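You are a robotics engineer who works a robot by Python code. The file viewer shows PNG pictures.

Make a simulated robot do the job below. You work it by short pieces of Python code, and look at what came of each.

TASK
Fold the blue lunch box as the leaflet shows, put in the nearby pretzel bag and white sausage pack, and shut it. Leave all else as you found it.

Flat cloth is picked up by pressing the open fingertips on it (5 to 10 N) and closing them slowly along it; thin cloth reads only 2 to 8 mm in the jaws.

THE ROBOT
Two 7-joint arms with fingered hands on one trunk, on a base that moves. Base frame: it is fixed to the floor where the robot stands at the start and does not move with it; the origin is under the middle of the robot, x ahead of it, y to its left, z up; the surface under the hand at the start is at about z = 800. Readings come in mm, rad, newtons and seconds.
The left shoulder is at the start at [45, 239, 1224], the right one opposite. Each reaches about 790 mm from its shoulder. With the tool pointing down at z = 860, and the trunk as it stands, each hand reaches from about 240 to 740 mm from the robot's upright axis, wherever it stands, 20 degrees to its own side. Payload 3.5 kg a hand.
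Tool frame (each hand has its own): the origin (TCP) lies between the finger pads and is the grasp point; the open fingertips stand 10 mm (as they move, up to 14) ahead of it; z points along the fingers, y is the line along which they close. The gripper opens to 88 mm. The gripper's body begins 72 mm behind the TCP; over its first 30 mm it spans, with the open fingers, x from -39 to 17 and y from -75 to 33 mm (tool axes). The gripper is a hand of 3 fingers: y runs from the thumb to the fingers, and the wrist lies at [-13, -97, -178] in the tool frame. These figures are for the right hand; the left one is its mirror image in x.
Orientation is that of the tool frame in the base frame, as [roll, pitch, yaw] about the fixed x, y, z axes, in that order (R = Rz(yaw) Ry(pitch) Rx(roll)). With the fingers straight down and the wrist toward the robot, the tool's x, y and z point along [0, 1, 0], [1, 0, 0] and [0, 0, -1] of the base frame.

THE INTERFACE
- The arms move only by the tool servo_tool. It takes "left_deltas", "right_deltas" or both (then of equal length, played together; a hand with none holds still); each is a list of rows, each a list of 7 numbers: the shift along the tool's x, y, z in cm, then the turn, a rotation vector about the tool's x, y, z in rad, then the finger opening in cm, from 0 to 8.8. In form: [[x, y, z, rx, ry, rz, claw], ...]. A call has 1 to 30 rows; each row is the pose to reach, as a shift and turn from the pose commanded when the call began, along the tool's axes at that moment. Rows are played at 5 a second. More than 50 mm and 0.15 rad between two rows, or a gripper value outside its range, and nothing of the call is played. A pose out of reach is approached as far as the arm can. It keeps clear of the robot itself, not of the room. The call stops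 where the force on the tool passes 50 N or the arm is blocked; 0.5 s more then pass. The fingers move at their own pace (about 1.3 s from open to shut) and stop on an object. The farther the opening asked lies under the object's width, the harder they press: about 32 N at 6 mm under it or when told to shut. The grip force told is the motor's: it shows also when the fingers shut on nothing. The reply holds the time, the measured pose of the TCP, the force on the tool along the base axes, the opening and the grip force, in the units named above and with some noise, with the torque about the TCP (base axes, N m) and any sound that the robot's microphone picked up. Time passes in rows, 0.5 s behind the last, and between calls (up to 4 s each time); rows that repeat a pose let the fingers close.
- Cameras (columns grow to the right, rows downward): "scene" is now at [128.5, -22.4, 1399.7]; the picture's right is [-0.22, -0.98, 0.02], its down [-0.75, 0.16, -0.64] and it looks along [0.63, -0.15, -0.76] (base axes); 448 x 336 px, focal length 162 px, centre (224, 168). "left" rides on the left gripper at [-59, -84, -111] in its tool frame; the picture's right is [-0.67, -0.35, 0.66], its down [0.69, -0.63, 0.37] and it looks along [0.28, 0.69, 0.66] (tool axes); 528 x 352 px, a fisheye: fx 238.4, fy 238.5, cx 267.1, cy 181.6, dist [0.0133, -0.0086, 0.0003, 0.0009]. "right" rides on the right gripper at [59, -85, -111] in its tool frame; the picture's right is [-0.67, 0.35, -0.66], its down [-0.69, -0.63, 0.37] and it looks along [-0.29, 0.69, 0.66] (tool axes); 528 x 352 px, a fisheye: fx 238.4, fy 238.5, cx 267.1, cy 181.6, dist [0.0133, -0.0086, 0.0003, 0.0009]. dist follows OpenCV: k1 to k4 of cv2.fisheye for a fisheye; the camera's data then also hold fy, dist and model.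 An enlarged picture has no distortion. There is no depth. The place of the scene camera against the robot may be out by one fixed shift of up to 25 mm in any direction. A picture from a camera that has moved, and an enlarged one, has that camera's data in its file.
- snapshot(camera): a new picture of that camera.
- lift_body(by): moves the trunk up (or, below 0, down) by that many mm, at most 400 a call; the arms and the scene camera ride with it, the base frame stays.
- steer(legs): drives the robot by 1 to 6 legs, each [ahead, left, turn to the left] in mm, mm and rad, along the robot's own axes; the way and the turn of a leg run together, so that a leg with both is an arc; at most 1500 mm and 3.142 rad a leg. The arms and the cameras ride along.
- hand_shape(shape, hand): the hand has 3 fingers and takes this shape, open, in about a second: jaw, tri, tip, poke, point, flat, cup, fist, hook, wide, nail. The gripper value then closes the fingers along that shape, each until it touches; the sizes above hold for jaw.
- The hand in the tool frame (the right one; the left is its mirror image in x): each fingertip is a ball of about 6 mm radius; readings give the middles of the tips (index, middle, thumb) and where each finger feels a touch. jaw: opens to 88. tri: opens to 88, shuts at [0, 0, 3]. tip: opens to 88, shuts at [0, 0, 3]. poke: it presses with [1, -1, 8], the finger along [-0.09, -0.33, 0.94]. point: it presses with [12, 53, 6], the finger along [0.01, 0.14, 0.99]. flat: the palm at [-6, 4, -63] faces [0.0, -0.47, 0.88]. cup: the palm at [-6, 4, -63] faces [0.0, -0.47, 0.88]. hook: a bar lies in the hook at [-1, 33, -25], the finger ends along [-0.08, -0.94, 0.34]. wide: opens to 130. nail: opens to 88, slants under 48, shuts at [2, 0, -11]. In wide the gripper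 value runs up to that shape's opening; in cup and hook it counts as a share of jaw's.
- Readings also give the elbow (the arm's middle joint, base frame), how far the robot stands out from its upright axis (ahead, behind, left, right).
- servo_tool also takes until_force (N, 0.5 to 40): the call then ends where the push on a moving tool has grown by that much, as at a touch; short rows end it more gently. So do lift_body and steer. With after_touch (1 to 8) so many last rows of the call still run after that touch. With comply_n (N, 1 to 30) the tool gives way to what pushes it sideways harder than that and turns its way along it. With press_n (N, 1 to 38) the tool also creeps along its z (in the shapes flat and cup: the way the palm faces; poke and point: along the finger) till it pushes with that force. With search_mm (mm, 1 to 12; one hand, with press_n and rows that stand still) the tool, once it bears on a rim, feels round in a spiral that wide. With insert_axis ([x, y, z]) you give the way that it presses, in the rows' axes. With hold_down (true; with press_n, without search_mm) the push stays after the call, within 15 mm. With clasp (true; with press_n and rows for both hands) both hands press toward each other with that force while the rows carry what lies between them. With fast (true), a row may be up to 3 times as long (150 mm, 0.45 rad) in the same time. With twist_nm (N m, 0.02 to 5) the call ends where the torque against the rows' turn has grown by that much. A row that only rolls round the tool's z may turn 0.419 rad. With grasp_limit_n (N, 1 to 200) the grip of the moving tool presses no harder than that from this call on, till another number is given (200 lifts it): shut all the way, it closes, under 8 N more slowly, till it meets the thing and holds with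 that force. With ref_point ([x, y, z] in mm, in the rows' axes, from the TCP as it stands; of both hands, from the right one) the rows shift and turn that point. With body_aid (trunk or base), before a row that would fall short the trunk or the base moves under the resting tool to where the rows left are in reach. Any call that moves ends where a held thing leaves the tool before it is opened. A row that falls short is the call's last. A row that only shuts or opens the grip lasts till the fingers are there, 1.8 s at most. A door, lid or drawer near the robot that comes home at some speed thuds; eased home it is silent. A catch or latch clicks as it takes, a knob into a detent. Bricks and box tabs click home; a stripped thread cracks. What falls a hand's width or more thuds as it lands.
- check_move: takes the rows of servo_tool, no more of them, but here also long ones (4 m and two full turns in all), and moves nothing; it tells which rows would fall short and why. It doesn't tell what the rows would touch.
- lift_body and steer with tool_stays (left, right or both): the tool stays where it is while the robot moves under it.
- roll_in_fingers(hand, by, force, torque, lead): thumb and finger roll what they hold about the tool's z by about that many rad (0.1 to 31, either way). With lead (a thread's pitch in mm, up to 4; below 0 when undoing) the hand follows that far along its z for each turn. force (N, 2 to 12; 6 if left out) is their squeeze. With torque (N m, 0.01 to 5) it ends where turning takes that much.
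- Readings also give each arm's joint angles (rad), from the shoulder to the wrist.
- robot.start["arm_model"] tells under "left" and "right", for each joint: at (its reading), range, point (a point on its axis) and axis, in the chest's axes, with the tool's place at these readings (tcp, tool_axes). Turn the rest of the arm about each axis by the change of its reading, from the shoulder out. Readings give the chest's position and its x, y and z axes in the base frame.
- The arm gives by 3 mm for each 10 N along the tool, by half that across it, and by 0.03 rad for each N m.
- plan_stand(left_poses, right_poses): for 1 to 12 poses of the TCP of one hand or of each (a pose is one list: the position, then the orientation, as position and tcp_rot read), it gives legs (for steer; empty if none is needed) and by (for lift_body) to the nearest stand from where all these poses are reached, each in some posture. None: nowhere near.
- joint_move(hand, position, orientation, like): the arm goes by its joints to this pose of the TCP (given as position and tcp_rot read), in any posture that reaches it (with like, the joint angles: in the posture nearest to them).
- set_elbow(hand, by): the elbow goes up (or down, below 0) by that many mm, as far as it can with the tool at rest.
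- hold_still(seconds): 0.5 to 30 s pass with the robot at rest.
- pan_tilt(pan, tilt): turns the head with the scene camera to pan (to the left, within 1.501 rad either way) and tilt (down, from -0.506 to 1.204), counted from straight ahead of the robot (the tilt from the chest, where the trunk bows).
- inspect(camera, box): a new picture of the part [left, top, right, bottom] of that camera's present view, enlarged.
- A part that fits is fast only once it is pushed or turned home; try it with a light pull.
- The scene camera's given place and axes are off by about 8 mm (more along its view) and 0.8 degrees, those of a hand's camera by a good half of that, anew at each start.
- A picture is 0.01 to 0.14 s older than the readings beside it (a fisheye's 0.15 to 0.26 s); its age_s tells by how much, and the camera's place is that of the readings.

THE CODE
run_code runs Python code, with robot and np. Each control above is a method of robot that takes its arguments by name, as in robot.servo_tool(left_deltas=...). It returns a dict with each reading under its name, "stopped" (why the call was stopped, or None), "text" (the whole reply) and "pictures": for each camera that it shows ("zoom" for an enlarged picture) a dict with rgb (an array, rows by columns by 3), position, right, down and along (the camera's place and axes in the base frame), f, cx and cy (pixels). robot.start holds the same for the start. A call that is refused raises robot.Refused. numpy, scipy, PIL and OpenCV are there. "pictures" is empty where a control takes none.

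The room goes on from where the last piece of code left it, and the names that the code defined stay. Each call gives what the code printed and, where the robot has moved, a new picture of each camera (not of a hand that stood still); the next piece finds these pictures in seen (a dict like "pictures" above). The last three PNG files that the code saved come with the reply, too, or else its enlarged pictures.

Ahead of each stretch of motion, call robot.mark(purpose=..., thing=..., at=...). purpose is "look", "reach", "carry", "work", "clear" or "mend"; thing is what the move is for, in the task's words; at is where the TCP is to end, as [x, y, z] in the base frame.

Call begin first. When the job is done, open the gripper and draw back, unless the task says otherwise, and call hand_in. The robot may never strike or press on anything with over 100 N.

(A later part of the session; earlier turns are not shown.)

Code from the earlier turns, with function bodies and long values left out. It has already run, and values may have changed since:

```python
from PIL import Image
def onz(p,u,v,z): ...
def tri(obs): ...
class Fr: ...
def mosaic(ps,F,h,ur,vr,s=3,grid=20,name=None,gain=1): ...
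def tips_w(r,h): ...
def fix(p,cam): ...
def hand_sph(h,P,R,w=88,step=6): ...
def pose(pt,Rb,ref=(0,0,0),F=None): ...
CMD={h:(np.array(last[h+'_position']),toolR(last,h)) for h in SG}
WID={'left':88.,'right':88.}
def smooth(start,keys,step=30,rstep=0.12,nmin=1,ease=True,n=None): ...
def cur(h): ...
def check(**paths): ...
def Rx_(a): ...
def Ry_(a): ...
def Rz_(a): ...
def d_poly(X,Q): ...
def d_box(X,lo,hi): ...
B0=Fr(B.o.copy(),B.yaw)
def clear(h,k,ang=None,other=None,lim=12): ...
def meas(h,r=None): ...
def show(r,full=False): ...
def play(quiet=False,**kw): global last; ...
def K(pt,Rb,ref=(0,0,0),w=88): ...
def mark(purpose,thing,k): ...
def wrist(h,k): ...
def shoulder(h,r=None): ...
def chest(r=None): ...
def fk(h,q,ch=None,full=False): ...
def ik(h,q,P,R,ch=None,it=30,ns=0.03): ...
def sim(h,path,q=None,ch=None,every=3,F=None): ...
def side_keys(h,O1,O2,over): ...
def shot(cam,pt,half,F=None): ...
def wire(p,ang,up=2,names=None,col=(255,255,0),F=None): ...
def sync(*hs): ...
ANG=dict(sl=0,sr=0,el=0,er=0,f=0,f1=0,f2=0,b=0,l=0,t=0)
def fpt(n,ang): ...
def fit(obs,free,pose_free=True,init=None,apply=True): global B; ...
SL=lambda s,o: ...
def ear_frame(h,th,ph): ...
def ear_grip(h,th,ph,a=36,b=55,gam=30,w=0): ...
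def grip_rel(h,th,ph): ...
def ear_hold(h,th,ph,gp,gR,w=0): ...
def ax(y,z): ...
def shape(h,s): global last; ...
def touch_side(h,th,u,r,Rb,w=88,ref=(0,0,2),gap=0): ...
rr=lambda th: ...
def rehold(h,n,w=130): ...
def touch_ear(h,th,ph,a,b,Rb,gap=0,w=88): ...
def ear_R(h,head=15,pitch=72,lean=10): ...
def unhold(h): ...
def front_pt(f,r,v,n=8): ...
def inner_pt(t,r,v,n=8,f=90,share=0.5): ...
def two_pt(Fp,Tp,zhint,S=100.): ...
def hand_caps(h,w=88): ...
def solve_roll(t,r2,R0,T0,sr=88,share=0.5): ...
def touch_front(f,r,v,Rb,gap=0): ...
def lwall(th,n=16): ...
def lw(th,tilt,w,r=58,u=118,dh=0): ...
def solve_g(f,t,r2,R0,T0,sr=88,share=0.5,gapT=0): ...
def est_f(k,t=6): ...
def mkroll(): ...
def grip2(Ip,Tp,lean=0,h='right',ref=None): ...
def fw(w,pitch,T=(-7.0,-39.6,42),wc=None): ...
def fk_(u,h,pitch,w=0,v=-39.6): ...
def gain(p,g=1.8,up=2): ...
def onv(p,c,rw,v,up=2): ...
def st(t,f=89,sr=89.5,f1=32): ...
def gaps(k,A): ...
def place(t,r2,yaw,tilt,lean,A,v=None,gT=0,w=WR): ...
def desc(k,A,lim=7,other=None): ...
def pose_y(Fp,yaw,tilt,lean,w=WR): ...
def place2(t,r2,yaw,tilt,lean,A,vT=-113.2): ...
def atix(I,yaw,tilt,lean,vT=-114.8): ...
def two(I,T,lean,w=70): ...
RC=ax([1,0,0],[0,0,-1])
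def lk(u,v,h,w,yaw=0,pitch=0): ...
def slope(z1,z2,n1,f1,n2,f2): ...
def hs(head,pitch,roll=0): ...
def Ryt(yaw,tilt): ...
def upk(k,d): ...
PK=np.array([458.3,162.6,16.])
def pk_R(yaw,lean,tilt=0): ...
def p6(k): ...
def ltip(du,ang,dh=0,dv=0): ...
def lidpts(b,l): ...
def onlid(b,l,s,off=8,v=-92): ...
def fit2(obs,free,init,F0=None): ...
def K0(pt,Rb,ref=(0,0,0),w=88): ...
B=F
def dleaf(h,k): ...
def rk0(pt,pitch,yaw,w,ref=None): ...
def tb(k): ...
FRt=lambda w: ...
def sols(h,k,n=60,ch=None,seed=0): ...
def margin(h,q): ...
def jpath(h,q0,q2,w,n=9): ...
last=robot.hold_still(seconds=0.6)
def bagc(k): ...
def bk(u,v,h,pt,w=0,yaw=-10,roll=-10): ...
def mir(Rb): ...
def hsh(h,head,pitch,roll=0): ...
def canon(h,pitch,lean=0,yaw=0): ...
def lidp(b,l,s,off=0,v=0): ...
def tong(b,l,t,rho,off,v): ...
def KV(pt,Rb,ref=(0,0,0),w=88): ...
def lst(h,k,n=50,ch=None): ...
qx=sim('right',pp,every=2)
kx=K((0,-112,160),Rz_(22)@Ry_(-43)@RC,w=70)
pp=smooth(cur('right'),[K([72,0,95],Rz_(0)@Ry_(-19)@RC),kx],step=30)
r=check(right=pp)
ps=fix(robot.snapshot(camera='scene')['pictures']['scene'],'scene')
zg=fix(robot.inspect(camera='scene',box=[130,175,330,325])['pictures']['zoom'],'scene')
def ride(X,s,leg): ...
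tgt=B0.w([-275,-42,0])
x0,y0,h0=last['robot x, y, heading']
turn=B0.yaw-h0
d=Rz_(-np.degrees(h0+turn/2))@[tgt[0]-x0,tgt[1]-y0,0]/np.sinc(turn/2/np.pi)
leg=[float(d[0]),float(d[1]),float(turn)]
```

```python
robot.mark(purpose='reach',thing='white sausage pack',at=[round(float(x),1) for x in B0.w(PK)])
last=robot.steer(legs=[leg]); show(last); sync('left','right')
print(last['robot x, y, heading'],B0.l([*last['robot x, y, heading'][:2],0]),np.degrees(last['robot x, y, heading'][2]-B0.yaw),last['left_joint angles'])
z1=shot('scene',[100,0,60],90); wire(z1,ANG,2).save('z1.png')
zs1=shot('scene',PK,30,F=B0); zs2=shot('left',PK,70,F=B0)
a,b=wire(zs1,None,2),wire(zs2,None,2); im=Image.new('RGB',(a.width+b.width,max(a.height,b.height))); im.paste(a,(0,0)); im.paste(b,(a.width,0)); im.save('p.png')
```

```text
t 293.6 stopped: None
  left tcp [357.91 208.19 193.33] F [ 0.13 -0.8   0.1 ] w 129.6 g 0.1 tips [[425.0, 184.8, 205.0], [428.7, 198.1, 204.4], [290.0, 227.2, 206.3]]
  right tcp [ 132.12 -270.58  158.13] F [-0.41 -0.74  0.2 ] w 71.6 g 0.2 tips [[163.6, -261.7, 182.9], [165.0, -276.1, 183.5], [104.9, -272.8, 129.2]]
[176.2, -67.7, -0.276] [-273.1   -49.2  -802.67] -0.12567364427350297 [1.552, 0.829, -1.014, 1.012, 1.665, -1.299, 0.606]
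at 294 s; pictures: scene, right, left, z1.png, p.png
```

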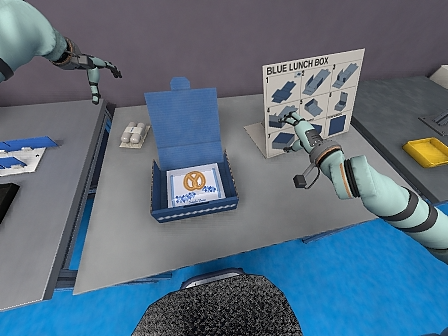

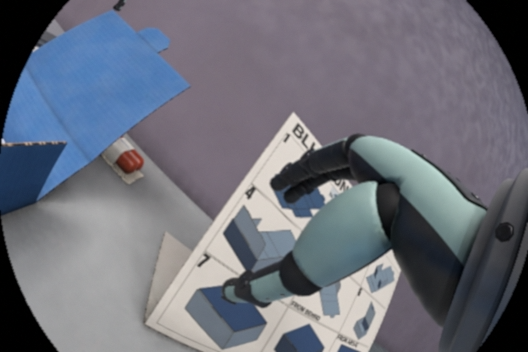

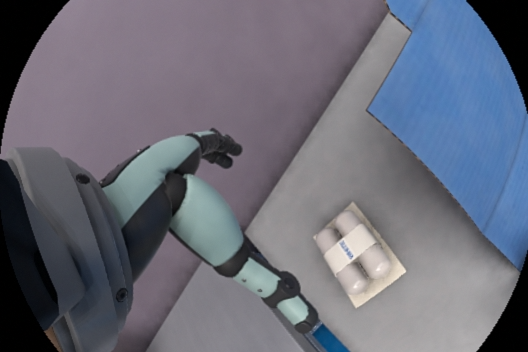

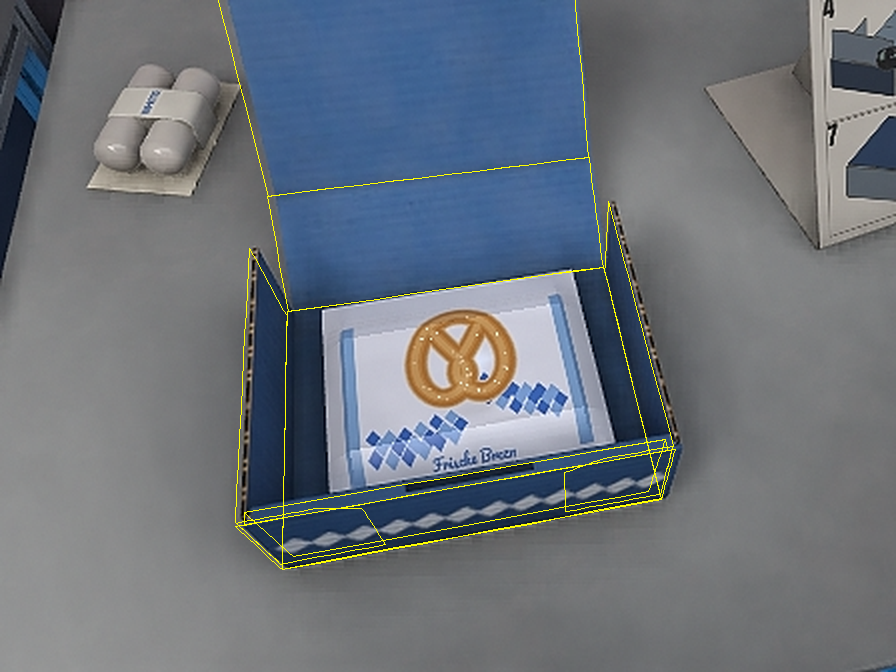

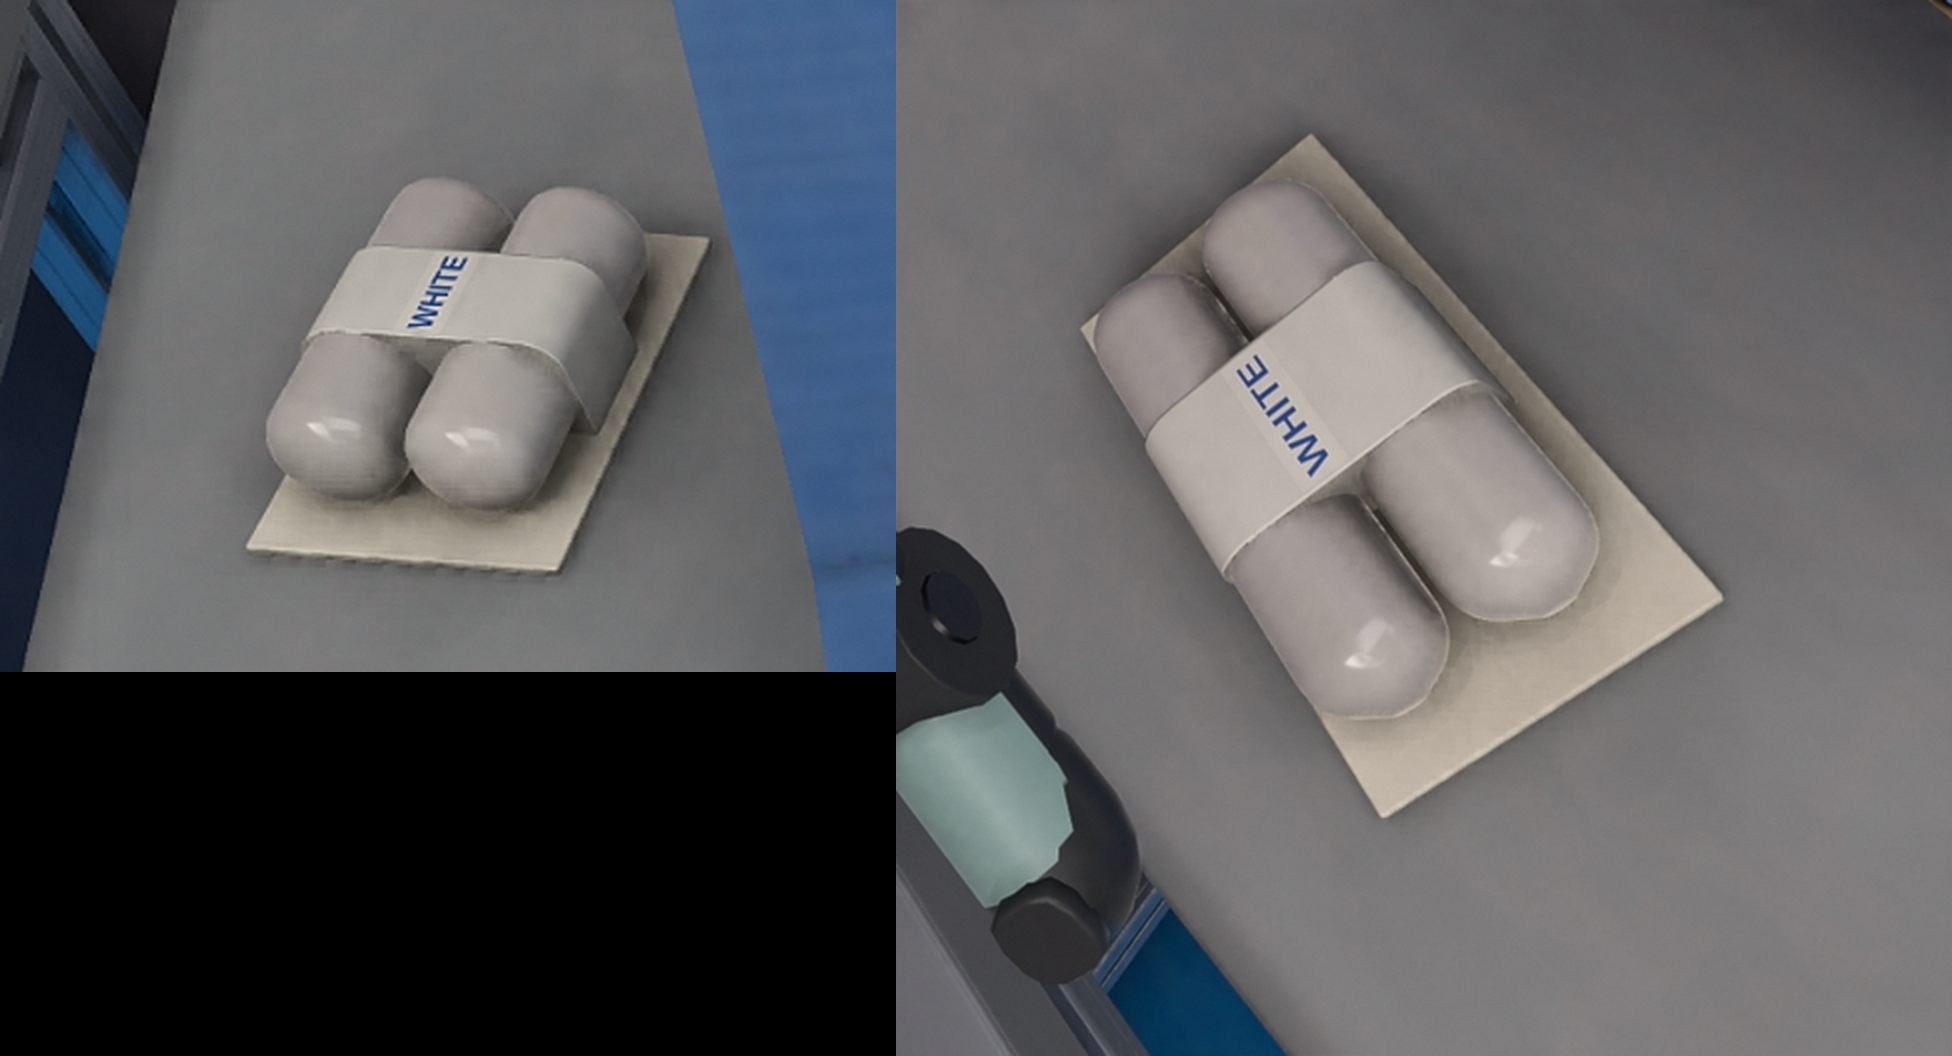

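```python
C={}
for n,a,b in (('NL',(247,548),(487,818)),('NR',(559,570),(827,598)),('FR',(711,238),(415,135)),('W',(420,327),(423,470)),('E',(455,259),(352,362))):
    X,e=tri([(zs1,a[0]/2,a[1]/2),(zs2,b[0]/2,b[1]/2)]); print(n,B0.l(X).round(1),np.round(e,1))
for n,b in (('NL',(487,818)),('NR',(827,598)),('FR',(415,135)),('FL',(185,330))): C[n]=B0.l(onz(zs2,b[0]/2,b[1]/2,B0.o[2]-0.5)); print(n,C[n].round(1))
cen=sum(C.values())/4; dd=C['FR']+C['FL']-C['NR']-C['NL']; pyaw=np.degrees(np.arctan2(dd[1],dd[0])); print(cen,pyaw)
G=Fr(B0.w([cen[0],cen[1],0]),B0.yaw+np.radians(pyaw))
mosaic([zs2],G,15,(-80,80),(-60,60),s=5,grid=10,name='m.png',gain=1.2)
def KG(pt,pitch,w,lean=0): return (*pose(pt,canon('left',pitch,lean),F=G),w)
kg=KG([0,0,10],2,124); print(np.linalg.norm(wrist('left',kg)-shoulder('left')).round(),clear('left',kg,ANG,lim=40))
kup=KG([-12,4,70],4,105); km=K([250,190,135],canon('left',5,0,-8),w=105); kn=K([120,110,150],canon('left',4,0,0),w=105); ko=K([95,10,125],canon('left',3,0,0),w=105); kp=K([92,0,30],canon('left',2,0,0),w=105)
pp=smooth(cur('left'),[KG([0,0,70],2,128),kg,kup,km,kn,ko,kp],step=42); print(len(pp),[clear('left',k,ANG,lim=14) for k in pp]); sim('left',pp,every=3); r=check(left=pp)
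```

```text
NL [409.  216.7  -4.1] [2.4 2.4]
NR [387.9 139.7  -5. ] [2.3 2.3]
FR [511.4 106.4  -7.8] [1.6 1.6]
W [447.6 165.8  27. ] [2.5 2.5]
E [473.  158.6  26.6] [1.4 1.4]
NL [407.5 217.9  -0.5]
NR [386.3 141.5  -0.5]
FR [506.4 108.1  -0.5]
FL [527.6 184.8  -0.5]
[456.92 163.11  -0.5 ] -15.46582885208269
573.0 table:thD 13
20 ['', '', '', '', '', '', '', '', '', '', '', '', '', '', '', '', '', '', '', '']
0 [ 1.52  0.8  -1.01  0.98  1.63 -1.24  0.57] elbow [  3. 349. 318.] err 0.0 0.00
3 [ 1.35  0.69 -1.03  0.85  1.46 -0.95  0.43] elbow [  1. 334. 257.] err 0.0 0.00
6 [ 1.33  0.81 -1.03  1.07  1.39 -0.99  0.63] elbow [-12. 366. 266.] err 0.0 0.00
9 [ 1.36  1.02 -1.09  1.74  1.26 -1.5   1.63] elbow [-37. 414. 302.] err 0.0 0.00
12 [ 1.41  1.07 -1.13  2.17  1.38 -1.78  2.01] elbow [-41. 421. 318.] err 0.0 0.00
15 [ 1.57  0.76 -1.29  2.18  1.5  -2.02  2.4 ] elbow [ 10. 332. 321.] err 0.0 0.00
18 [ 1.45  0.59 -1.41  2.05  1.27 -1.96  2.42] elbow [ 14. 297. 265.] err 0.0 0.00
19 [ 1.4   0.57 -1.43  2.01  1.2  -1.93  2.4 ] elbow [  9. 296. 247.] err 0.0 0.00
every row is in reach
left fingertips at the last pose, as now bent (base frame): [[675.0, -210.0, 846.0], [679.0, -197.0, 845.0], [540.0, -165.0, 842.0]]
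at 294 s; pictures: scene, m.png
```

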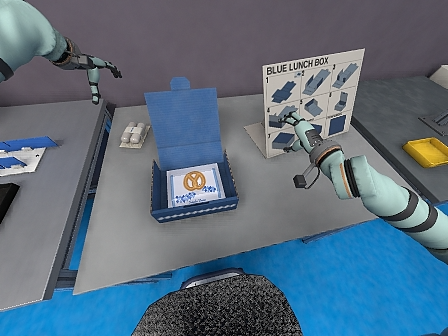

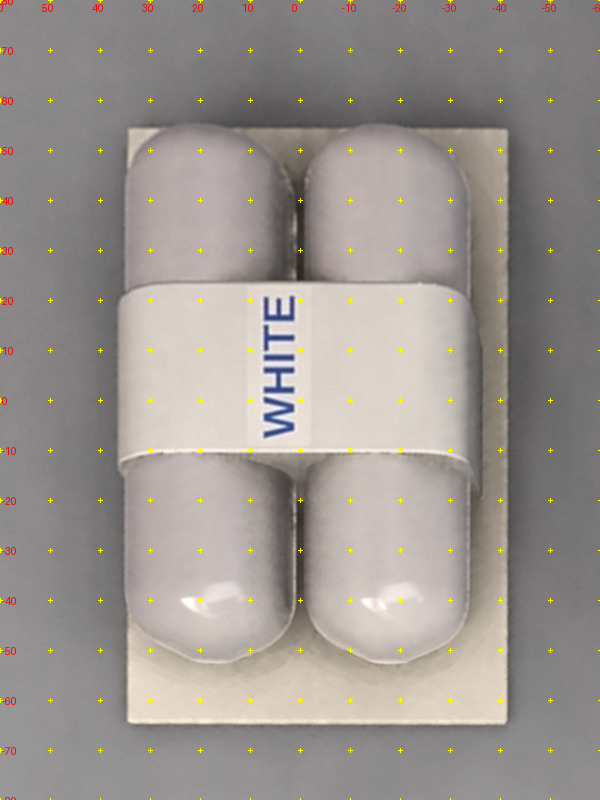

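```python
kg=KG([3,-1.5,12],1,120)
pp=smooth(cur('left'),[KG([1,-1,65],1,124),kg],step=24); print(len(pp))
mark('reach','white sausage pack',kg)
play(left=pp,quiet=True); print(last['stopped'],G.l(tips_w(last,'left')).round(1),last['left_ft_force'])
T=G.l(tips_w(last,'left'))
if not last['stopped'] and abs(T[2,1])<5 and T[2,0]<-57 and T[0,0]>60:
    kc=(kg[0],kg[1],70); play(left=[kc]*4,grasp_limit_n=14); print(G.l(tips_w(last,'left')).round(1))
zs2=shot('left',PK,150,F=B0); gain(zs2,1.2,1.4).save('p.png')
```

```text
9
None [[ 66.9  -6.2  20. ]
 [ 67.9   6.9  18.8]
 [-66.4  -1.7  18.8]] [0.5, 0.1, 1.3]
t 297.2 stopped: None
  | left_touch: [[-6.1, 45.3, -10.2], [9.3, 46.5, 2.3], [0.5, -56.8, -11.2]]
  | left joints allow a turn about the tool's z of: [0.175, -1.047]
  left tcp [371.95 210.44  14.43] F [-0.19 -0.06  7.8 ] w 101.8 g 5.2 tips [[424.2, 192.1, 15.9], [424.1, 205.6, 13.5], [309.7, 224.9, 19.6]]
  right tcp [ 131.91 -270.96  157.83] F [-0.01 -1.04 -0.5 ] w 71.6 g 0.0 tips [[163.4, -262.1, 182.6], [164.8, -276.5, 183.1], [104.7, -273.1, 128.9]]
[[ 57.2  -6.2  15.9]
 [ 53.6   6.8  13.5]
 [-61.9  -3.7  19.6]]
at 297 s; pictures: scene, left, p.png
```

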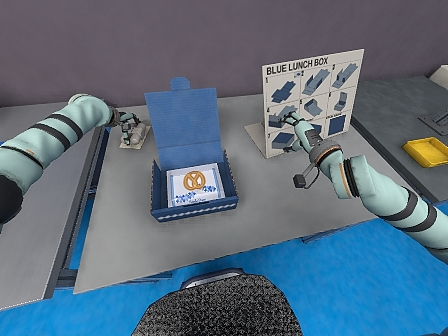

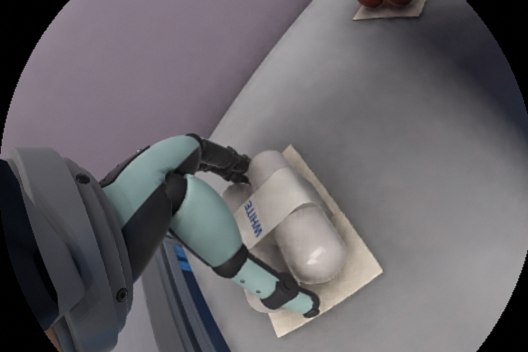

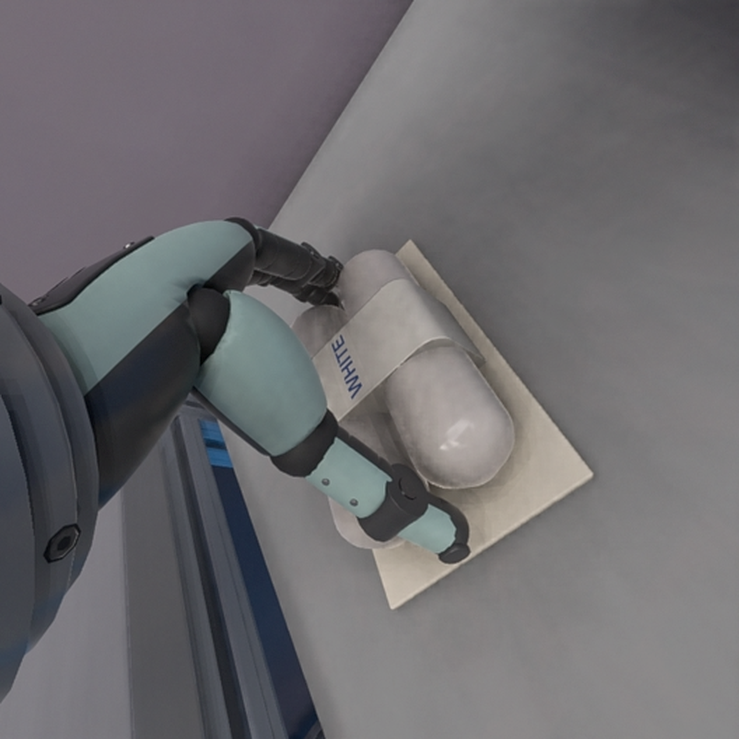

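```python
mark('carry','white sausage pack',K([100,0,30],RC))
k1=KG([3.5,-1.5,14.5],2.5,70); k2=KG([3,-1.5,30],2.5,70)
play(left=[k1,k1,k1]+smooth(k1,[k2],n=4,ease=False)+[k2]); print(G.l(tips_w(last,'left')).round(1),last['left_ft_force'],last['left_wrist_torque'])
zs2=shot('left',PK+[0,0,15],120,F=B0); gain(zs2,1.2,1.4).save('p.png')
zs1=shot('scene',PK,30,F=B0); wire(zs1,None,2).save('p2.png')
```

```text
t 299.4 stopped: stopped in row 8 (left hand): the held thing left the tool; the commanded pose is now the measured one
  | left_touch: [-, [8.5, 39.5, 6.3], -]
  | left joints allow a turn about the tool's z of: [0.349, -1.047]
  | stopped in row 8 (left hand): the held thing left the tool; the commanded pose is now the measured one
  left tcp [373.72 211.16  30.73] F [ 0.78  0.54 -0.1 ] w 97.8 g 5.1 tips [[418.3, 194.0, 29.8], [418.8, 207.9, 29.5], [314.7, 226.4, 31.7]]
  right tcp [ 132.36 -270.72  157.73] F [-0.12  0.07 -0.5 ] w 71.6 g 0.1 tips [[163.9, -261.9, 182.5], [165.2, -276.2, 183.0], [105.1, -272.8, 128.8]]
[[ 51.   -5.9  29.8]
 [ 47.9   7.7  29.5]
 [-57.5  -1.   31.7]] [0.9, 0.3, -0.1] [0.0, 0.01, -0.02]
at 299 s; pictures: scene, left, p.png, p2.png
```

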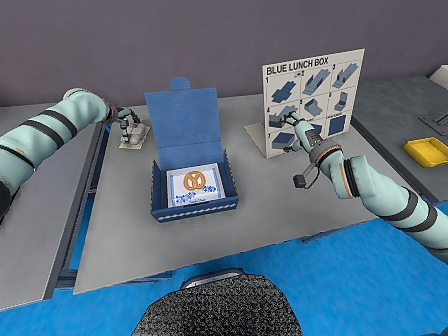

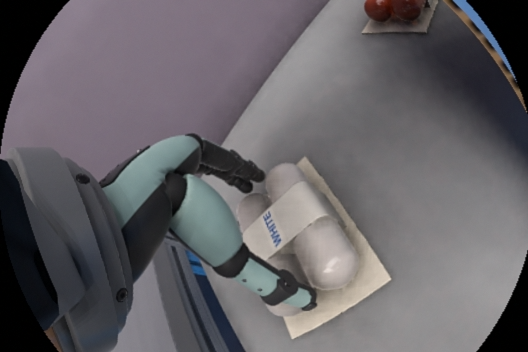

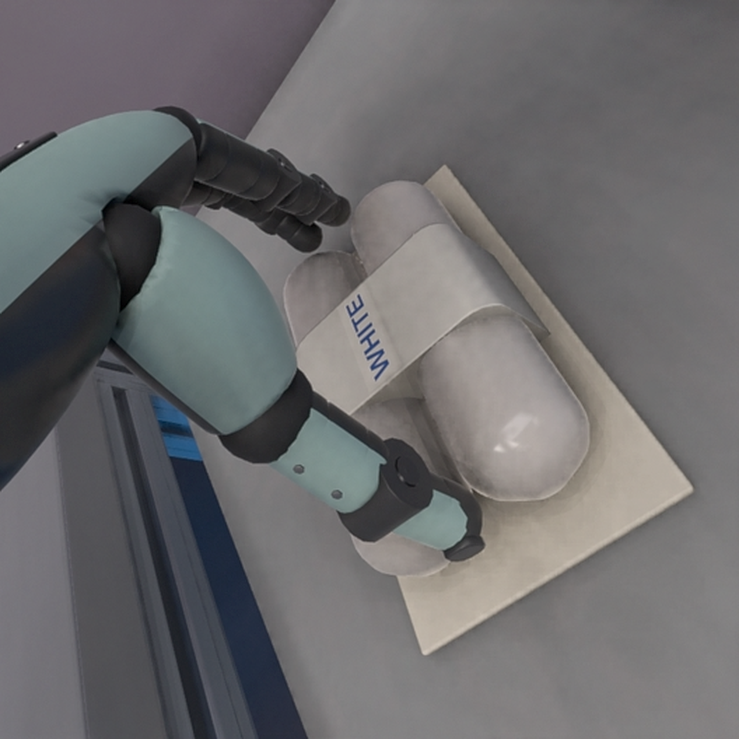

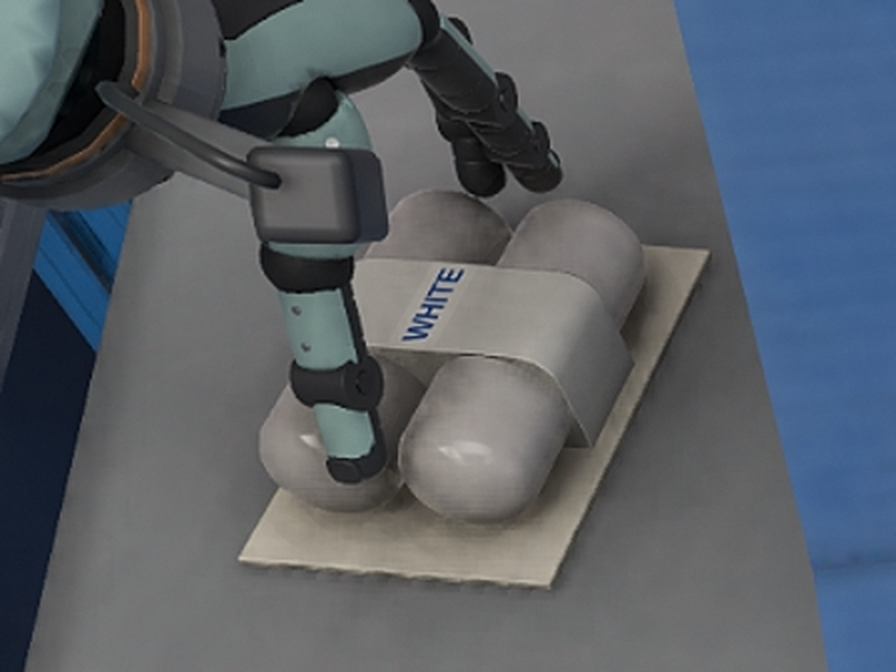

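```python
C={}
for n,b in (('NL',(424,655)),('NR',(693,490)),('FR',(445,165))): C[n]=B0.l(onz(zs2,b[0]/1.4,b[1]/1.4,B0.o[2]-0.5)); print(n,C[n].round(1))
cen=(C['NL']+C['FR'])/2; dd=C['FR']-C['NR']; pyaw=np.degrees(np.arctan2(dd[1],dd[0])); print(cen,pyaw)
G=Fr(B0.w([cen[0],cen[1],0]),B0.yaw+np.radians(pyaw))
def KG(pt,yaw,lean,w,pitch=0): return (*pose(pt,canon('left',pitch,lean,-yaw),F=G),w)
print((G.R.T@KG([0,0,0],90,30,80)[1]).round(2))
for yaw in (90,80,70):
    for lean in (20,30,40):
        k=KG([0,0,12],yaw,lean,90); q=sim('left',smooth(cur('left'),[KG([-10,0,60],yaw*0.6,lean*0.6,90),k]),every=0)
        print(yaw,lean,B0.l(wrist('left',k)).round(),np.linalg.norm(wrist('left',k)-shoulder('left')).round(),clear('left',k,ANG,lim=30),q.round(2))
```

```text
NL [404.9 219.1  -0.5]
NR [382.6 143.7  -0.5]
FR [501.1 108.6  -0.5]
[452.96 163.83  -0.5 ] -16.51179158139974
[[-0.87  0.    0.5 ]
 [ 0.    1.   -0.  ]
 [-0.5   0.   -0.87]]
90 20 [355.  92. 175.] 581.0 table:miD 2, lid:wrist -2 [ 1.35  0.38 -1.    0.65  0.91 -1.56  2.51]
90 30 [329.  99. 160.] 559.0 table:miD 1, lid:wrist 13 [ 1.21  0.45 -0.88  0.9   0.71 -1.55  2.65]
90 40 [306. 106. 140.] 542.0 table:miD -0, lid:cam 6 [ 1.08  0.45 -0.75  1.04  0.45 -1.48  2.72]
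80 20 [344. 110. 175.] 567.0 table:miD 2, lid:wrist 16 [ 1.3   0.48 -1.01  0.82  0.91 -1.48  2.37]
80 30 [320. 122. 160.] 546.0 table:miD 1, lid:cam 9 [ 1.18  0.54 -0.92  1.01  0.72 -1.41  2.49]
80 40 [298. 133. 140.] 531.0 table:miD -0, lid:cam 13 [ 1.05  0.54 -0.78  1.12  0.49 -1.31  2.55]
70 20 [336. 129. 175.] 557.0 table:miD 2, lid:cam 10 [ 1.27  0.56 -1.03  0.92  0.91 -1.36  2.2 ]
70 30 [315. 146. 160.] 539.0 table:miD 1, lid:cam 13 [ 1.16  0.61 -0.93  1.07  0.74 -1.25  2.3 ]
70 40 [295. 160. 140.] 526.0 table:miD -0, lid:cam 26 [ 1.03  0.62 -0.81  1.16  0.54 -1.12  2.36]
at 299 s; pictures: none, as the robot has not moved
```

```python
sync('left'); WID['left']=98
kg=KG([1,0,16.5],78,36,92); ka=KG([-14,6,52],74,36,92); kb=KG([-10,12,58],38,20,96); k0_=KG([2,0,46],4,3,100,2)
pp=smooth(cur('left'),[k0_,kb,ka,kg],step=18,rstep=0.125); print(len(pp),[clear('left',k,ANG,lim=14) for k in pp])
def dpack(k):
    X,rs,ids=hand_sph('left',k[0],k[1],k[2],step=3); Y=G.l(X); d=np.minimum(*[np.linalg.norm(Y-np.stack([np.clip(Y[:,0],-36,36),np.full(len(Y),s),np.full(len(Y),16)],1),axis=1)-17 for s in(-17.5,17.5)])-rs; return round(float(d.min()))
print([dpack(k) for k in pp]); sim('left',pp,every=3)
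kup=KG([-40,22,62],72,36,60); km=K([250,205,135],canon('left',0,33,-48),w=60); kn=K([120,120,155],canon('left',2,28,-22),w=60); ko=K([92,10,125],canon('left',2,22,-12),w=60); kp=K([96,0,36],canon('left',1,36,-12),w=60)
ko=K([92,10,125],canon('left',1,36,-12),w=60); kn=K([120,120,155],canon('left',1,36,-22),w=60)
p2=smooth(kg,[kup,km,kn,ko,kp],step=45,rstep=0.14); print(len(p2),[clear('left',k,ANG,lim=14) for k in p2]); sim('left',pp+p2,every=4); r=check(left=pp[1::2]+p2)
```

```text
16 ['', '', '', '', '', '', '', '', '', '', '', '', '', '', '', 'table:miD 5, lid:cam 11']
[10, 16, 17, 20, 22, 23, 23, 22, 21, 21, 21, 21, 21, 15, 5, 1]
0 [ 1.32  0.66 -1.    0.81  1.44 -0.93  0.43] elbow [ -2. 328. 249.] err 0.0 0.00
3 [ 1.29  0.75 -1.    0.98  1.33 -0.96  0.92] elbow [-13. 355. 251.] err 0.0 0.00
6 [ 1.25  0.79 -0.99  1.09  1.19 -1.02  1.41] elbow [-21. 369. 247.] err 0.0 0.00
9 [ 1.18  0.79 -0.95  1.24  0.92 -1.15  2.  ] elbow [-30. 375. 229.] err 0.0 0.00
12 [ 1.1   0.7  -0.85  1.28  0.72 -1.38  2.46] elbow [-34. 358. 198.] err 0.0 0.00
15 [ 1.09  0.55 -0.81  1.1   0.58 -1.34  2.47] elbow [-29. 321. 179.] err 0.0 0.00
14 ['', '', '', '', '', '', '', '', '', '', '', '', '', 'strip:flange 13, inner:flange 13']
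0 [ 1.32  0.66 -1.    0.81  1.44 -0.93  0.43] elbow [ -2. 328. 249.] err 0.0 0.00
4 [ 1.28  0.77 -1.    1.02  1.28 -0.97  1.08] elbow [-16. 362. 250.] err 0.0 0.00
8 [ 1.2   0.8  -0.97  1.2   1.   -1.09  1.81] elbow [-28. 375. 236.] err 0.0 0.00
12 [ 1.1   0.7  -0.85  1.28  0.72 -1.38  2.46] elbow [-34. 358. 198.] err 0.0 0.00
16 [ 1.04  0.64 -0.75  1.24  0.62 -1.37  2.42] elbow [-41. 348. 178.] err 0.0 0.00
20 [ 0.9   0.83 -0.54  1.93  1.01 -1.85  2.42] elbow [-80. 410. 183.] err 0.0 0.00
24 [ 0.77  0.83 -0.54  2.39  1.11 -1.86  2.32] elbow [-105.  417.  159.] err 0.0 0.00
28 [ 0.71  0.55 -0.82  2.19  0.69 -1.65  2.17] elbow [-111.  349.   98.] err 0.0 0.00
29 [ 0.67  0.55 -0.85  2.15  0.61 -1.55  2.13] elbow [-123.  349.   90.] err 0.0 0.00
every row is in reach
left fingertips at the last pose, as now bent (base frame): [[659.0, -198.0, 839.0], [657.0, -187.0, 831.0], [552.0, -182.0, 840.0]]
at 299 s; pictures: scene
```

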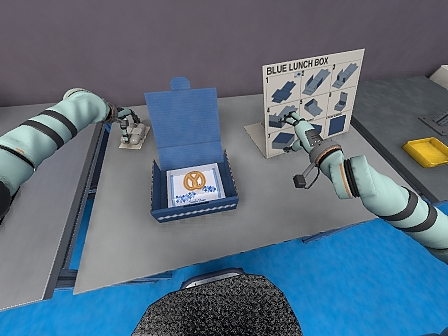

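```python
kg=KG([2,0,15.5],78,36,99); ka=KG([-14,6,52],74,36,99); kb=KG([-10,12,58],38,20,100); k0_=KG([2,0,46],4,3,103,2)
pp=smooth(cur('left'),[k0_,kb,ka,kg],step=18,rstep=0.125); print([dpack(k) for k in pp[-4:]])
mark('mend','white sausage pack (grip anew across the band)',kg)
play(left=pp,quiet=True); T=G.l(tips_w(last,'left')); print(last['stopped'],T.round(1),last['left_ft_force'],last.get('left_touch'))
if not last['stopped'] and abs(last['left_ft_force'][2])<3:
    kc=KG([2,0,16.5],78,36,45); play(left=[kc]*6,grasp_limit_n=15); print(G.l(tips_w(last,'left')).round(1))
zs1=shot('scene',PK,45,F=B0); wire(zs1,None,2).save('p2.png')
```

```text
[25, 18, 7, 3]
None [[ 17.   51.5  19.2]
 [  6.3  55.3  10.3]
 [-10.  -55.7  17.6]] [0.4, 0.8, -0.9] None
t 304.7 stopped: None
  | left_touch: [[-6.2, 36.0, 4.1], [8.4, 34.9, 3.9], [1.0, -35.6, -9.7]]
  | left joints allow a turn about the tool's z of: [2.269, -0.873]
  left tcp [368.78 211.28  16.43] F [ 0.25 -0.14 -0.1 ] w 69.9 g 15.3 tips [[392.3, 244.8, 16.6], [382.0, 248.7, 9.1], [351.3, 175.6, 13.5]]
  right tcp [ 132.36 -270.72  157.73] F [-0.52 -0.36 -0.6 ] w 71.6 g 0.0 tips [[163.9, -261.9, 182.5], [165.2, -276.2, 183.0], [105.1, -272.8, 128.8]]
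[[ 16.3  37.2  16.6]
 [  5.2  38.1   9.1]
 [ -4.3 -40.5  13.5]]
at 305 s; pictures: scene, left, p2.png
```

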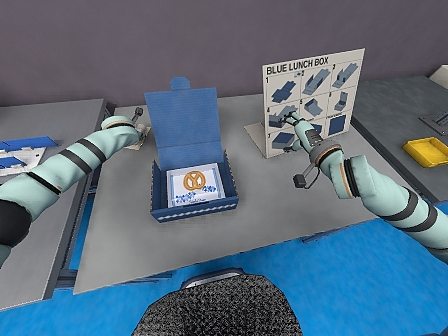

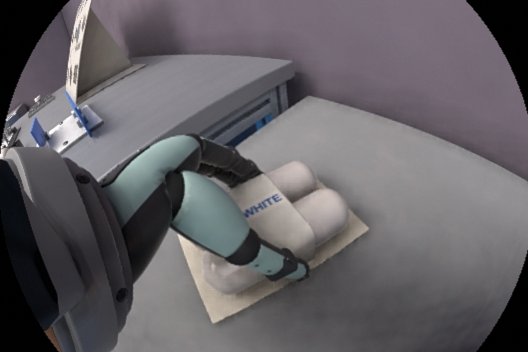

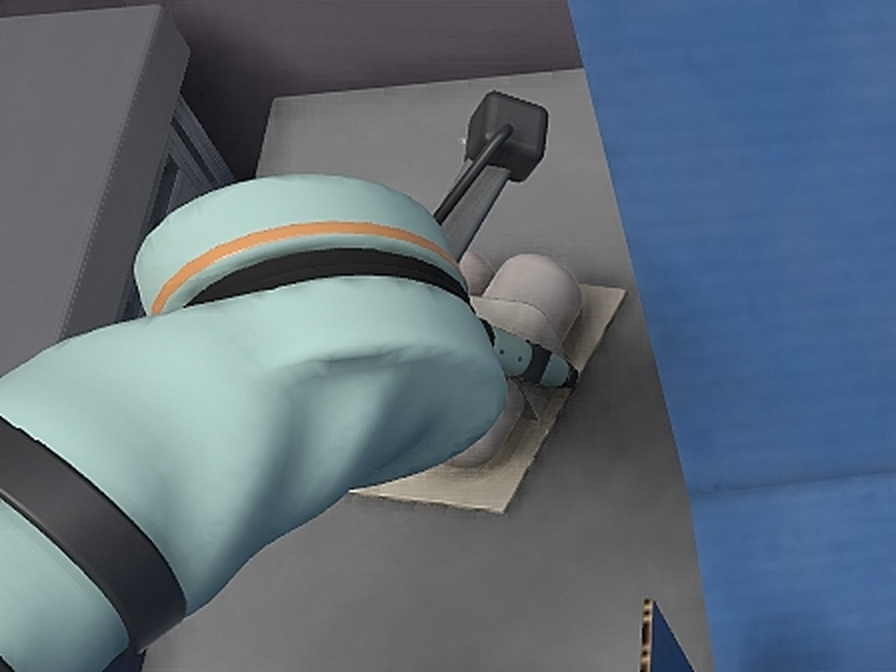

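```python
C={}
for n,b in (('NR',(502,513)),('FR',(627,290))): C[n]=B0.l(onz(zs1,b[0]/2,b[1]/2,B0.o[2]-0.5))
dd=C['FR']-C['NR']; py2=np.degrees(np.arctan2(dd[1],dd[0])); cen2=(C['FR']+C['NR'])/2+Rz_(py2)@[0,39.7,0]; print(py2,cen2,B0.l(meas('left')[0]))
rel=(pyaw+78)-py2; print('hand y to pack axis',rel); yw=rel-90   # hand yaw that lays the pack along v
kup=KG([-22,16,58],76,36,45); km=K([250,208,135],canon('left',0,36,-46),w=45); kn=K([125,125,155],canon('left',0,36,-14),w=45); ko=K([100,8,112],canon('left',0,36,-yw),w=45); kp=K([102,0,48],canon('left',0,36,-yw),w=45)
p2=smooth(cur('left'),[kup,km,kn,ko,kp],step=27,rstep=0.11); print(len(p2),[clear('left',k,ANG,lim=14) for k in p2])
cs=np.array([[a,b,0] for a in(-62,62) for b in(-40,40)]); P,R=meas('left'); cs=(B0.w(cen2+cs@Rz_(py2).T)-P)@R
for k in p2[::2]: print(B.l(k[0]+cs@k[1].T).round().tolist())
r=check(left=p2)
```

```text
-19.535617477627238 [448.59 158.42  -0.5 ] [455.21 161.68  16.43]
hand y to pack axis 81.02382589622749
22 ['', '', '', '', '', '', '', '', '', '', '', '', '', '', '', '', '', '', '', '', '', '']
[[286.0, 201.0, 12.0], [312.0, 277.0, 12.0], [402.0, 160.0, 12.0], [429.0, 235.0, 12.0]]
[[265.0, 218.0, 51.0], [295.0, 291.0, 51.0], [379.0, 170.0, 51.0], [410.0, 244.0, 51.0]]
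[[228.0, 216.0, 87.0], [266.0, 287.0, 87.0], [338.0, 158.0, 87.0], [375.0, 229.0, 87.0]]
[[182.0, 211.0, 114.0], [226.0, 278.0, 114.0], [286.0, 143.0, 114.0], [330.0, 209.0, 113.0]]
[[139.0, 207.0, 125.0], [193.0, 266.0, 125.0], [230.0, 124.0, 125.0], [284.0, 183.0, 125.0]]
[[95.0, 194.0, 134.0], [159.0, 242.0, 133.0], [170.0, 95.0, 134.0], [234.0, 143.0, 133.0]]
[[63.0, 175.0, 138.0], [135.0, 211.0, 138.0], [118.0, 64.0, 138.0], [190.0, 99.0, 138.0]]
[[49.0, 146.0, 134.0], [126.0, 169.0, 134.0], [85.0, 28.0, 134.0], [162.0, 51.0, 134.0]]
[[48.0, 98.0, 117.0], [127.0, 109.0, 117.0], [64.0, -25.0, 117.0], [143.0, -14.0, 117.0]]
[[55.0, 74.0, 91.0], [135.0, 74.0, 91.0], [55.0, -50.0, 91.0], [135.0, -50.0, 91.0]]
[[57.0, 68.0, 45.0], [137.0, 67.0, 45.0], [56.0, -56.0, 45.0], [136.0, -57.0, 45.0]]
every row is in reach
left fingertips at the last pose, as now bent (base frame): [[652.0, -213.0, 850.0], [656.0, -202.0, 842.0], [581.0, -174.0, 847.0]]
at 305 s; pictures: scene
```

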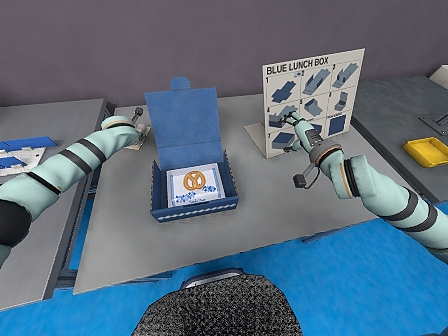

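```python
kq=K([102,-2,29],canon('left',0,36,-yw),w=45)
mark('carry','white sausage pack',kq)
play(left=p2); print(last['left_ft_force'])
if not last['stopped'] and last['left_width']>60:
    play(left=smooth(kp,[kq],n=5,ease=False),until_force=1.8); print(last['left_ft_force'],last['left_joint angles'])
z1=shot('scene',[100,0,40],60); wire(z1,ANG,2).save('z1.png')
```

```text
t 309.6 stopped: None
  | left_touch: [[-4.9, 36.1, 2.6], [8.2, 33.8, 2.7], [1.4, -35.0, -9.1]]
  | left joints allow a turn about the tool's z of: [5.76, -1.047]
  left tcp [101.37  -0.72  47.33] F [-0.06  0.19 -1.6 ] w 69.2 g 14.7 tips [[138.7, -12.1, 47.9], [139.6, -1.0, 39.3], [62.0, 4.4, 44.5]]
  right tcp [ 132.49 -270.79  157.63] F [ 0.43 -0.4   0.  ] w 71.6 g 0.0 tips [[164.0, -262.0, 182.4], [165.3, -276.3, 182.9], [105.2, -272.9, 128.7]]
[0.0, 0.2, -1.6]
t 310.5 stopped: stopped in row 2 (left hand): the force on the tool changed by as much as was asked; the commanded pose now lies on the row's line, as far along as the tool got
  | left_touch: [[-5.2, 35.1, 2.8], [9.2, 34.0, 3.1], [-0.3, -35.9, -8.9]]
  | left joints allow a turn about the tool's z of: [5.76, -1.047]
  | stopped in row 2 (left hand): the force on the tool changed by as much as was asked; the commanded pose now lies on the row's line, as far along as the tool got
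  left tcp [101.16   0.68  45.03] F [ 0.46  0.55 -0.6 ] w 69.2 g 15.1 tips [[138.5, -10.6, 45.7], [139.4, 0.4, 37.1], [61.4, 5.0, 42.7]]
  right tcp [ 132.43 -270.6   157.73] F [-0.84 -0.35  0.5 ] w 71.6 g 0.1 tips [[163.9, -261.8, 182.5], [165.3, -276.1, 183.0], [105.2, -272.7, 128.8]]
[0.6, 0.4, -0.6] [0.906, 0.792, -0.988, 2.079, 0.869, -1.093, 1.798]
at 311 s; pictures: scene, left, z1.png
```

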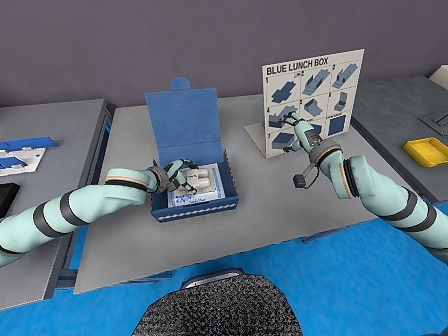

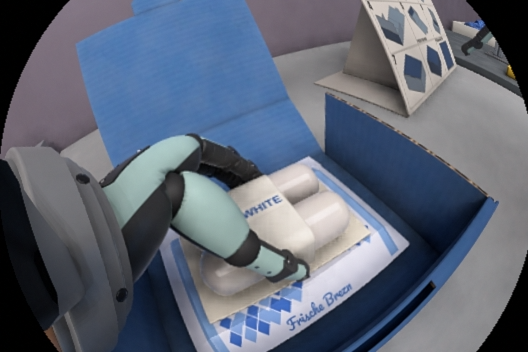

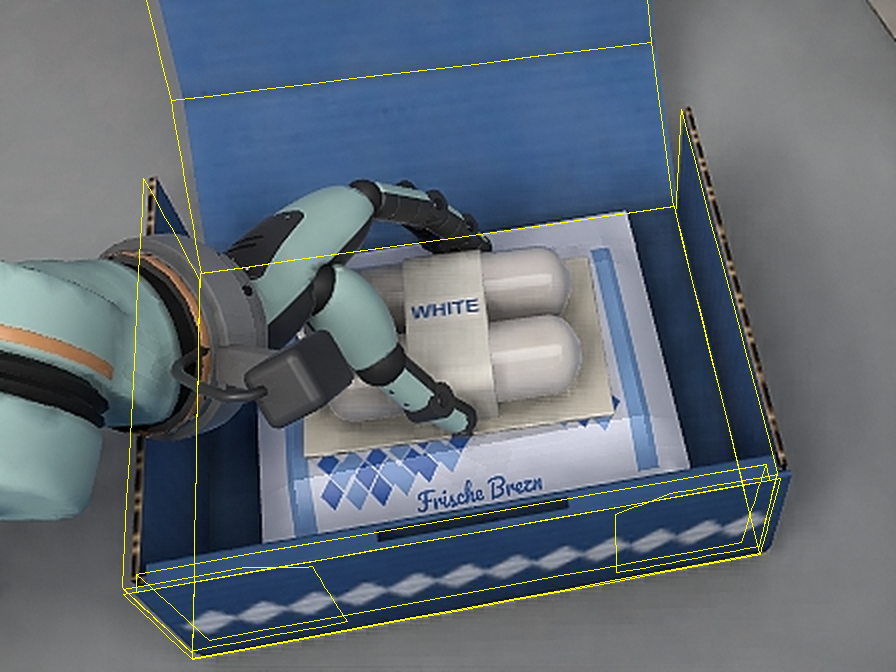

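```python
kq=K([102,-1,37],canon('left',0,36,-yw),w=45)
play(left=smooth(cur('left'),[kq],n=3,ease=False)+[kq,kq]); print(last.get('left_mean force'))
pl=fix(robot.snapshot(camera='left')['pictures']['left'],'left'); ps=shot('scene',[100,0,40],60)
obs=[(z1,153,179,2,('sideL',2)),(z1,689,108,2,('sideR',2)),(z1,785,469,2,('sideR',3)),(z1,134,583,2,('sideL',3)),(pl,325,93,1,('sideR',2)),(pl,497,201,1,('sideR',3)),(pl,76,41,1,('lid',2)),(fix(seen['scene'],'scene'),145,93,1,('lid',2)),(fix(seen['scene'],'scene'),217,87,1,('lid',1))]
F,a=fit2(obs,['b','l'],{}); print(B0.l(F.o),np.degrees(F.yaw-B0.yaw))
```

```text
t 311.6 stopped: None
  | left_touch: [[-5.7, 34.3, 3.6], [9.3, 33.3, 5.4], [-1.2, -37.9, -10.5]]
  | left joints allow a turn about the tool's z of: [5.76, -1.047]
  left tcp [102.    -2.52  41.83] F [-0.11  3.2  11.4 ] w 68.4 g 15.2 tips [[138.6, -14.2, 42.1], [139.0, -2.9, 33.7], [62.9, 0.2, 40.2]]
  right tcp [ 131.93 -268.87  156.43] F [-0.03  0.1  -0.4 ] w 71.6 g 0.0 tips [[163.4, -260.0, 181.3], [164.7, -274.4, 181.8], [104.7, -271.0, 127.4]]
[0.64, 4.37, 11.62]
res [1.7 1.  1.4 1.9 7.  4.4 2.3 2.3 3.3] shift [ 0.6 -1.7 -0.3] {'b': 32.1, 'l': 24.4}
[ 84.59 -46.96   0.  ] -0.9329014419850348
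at 312 s; pictures: scene, left, 818_zoom.png
```

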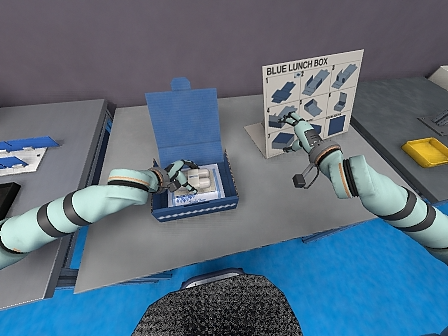

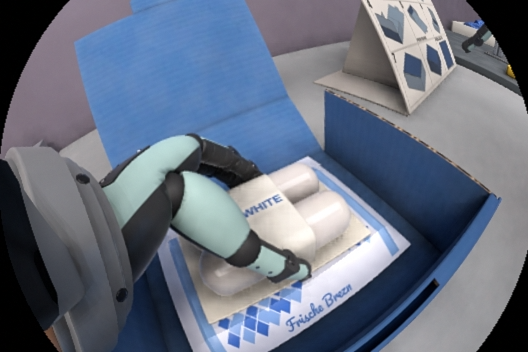

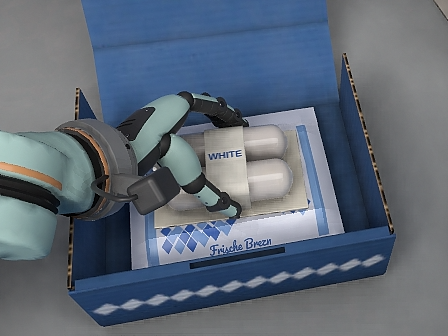

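```python
B=F
k1=K([102,0,46],B.R.T@CMD['left'][1],w=66); k2=K([102,1,47],B.R.T@CMD['left'][1],w=94)
k1=(CMD['left'][0]+[0,0,7.5],CMD['left'][1],74); k2=(CMD['left'][0]+[0,0,10],CMD['left'][1],94)
mark('clear','white sausage pack',upk(k2,75))
play(left=[k1,k2,k2],quiet=True); print(last['stopped'],last['left_width'],last.get('left_touch'))
if last['left_width']>82:
    last=robot.lift_body(by=75); show(last); sync('left','right'); print(last['chest position'],last['left_joint angles'],last['right_joint angles'])
z1=shot('scene',[170,0,100],85); wire(z1,ANG,2).save('z1.png')
pr=fix(robot.snapshot(camera='right')['pictures']['right'],'right'); pl=fix(robot.snapshot(camera='left')['pictures']['left'],'left')
wire(pr,ANG,2).save('z2.png'); wire(pl,ANG,2).save('z3.png')
```

```text
None 82.2 None
t 314.3 stopped: None
  left tcp [102.41  -1.4  120.93] F [-0.81  0.28 -0.4 ] w 95.1 g 0.0 tips [[152.7, -14.9, 124.3], [155.9, -4.2, 114.0], [50.0, 7.6, 121.6]]
  right tcp [ 133.62 -269.58  230.13] F [0.93 0.38 0.  ] w 71.6 g 0.1 tips [[165.1, -260.8, 254.9], [166.5, -275.1, 255.4], [106.4, -271.7, 201.2]]
[173.6, -64.8, 1201.3] [0.737, 0.642, -0.836, 1.95, 0.946, -1.133, 1.56] [0.497, 1.424, -0.744, 2.354, 2.623, 1.079, -1.789]
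at 314 s; pictures: scene, right, left, z1.png, z2.png, z3.png
```

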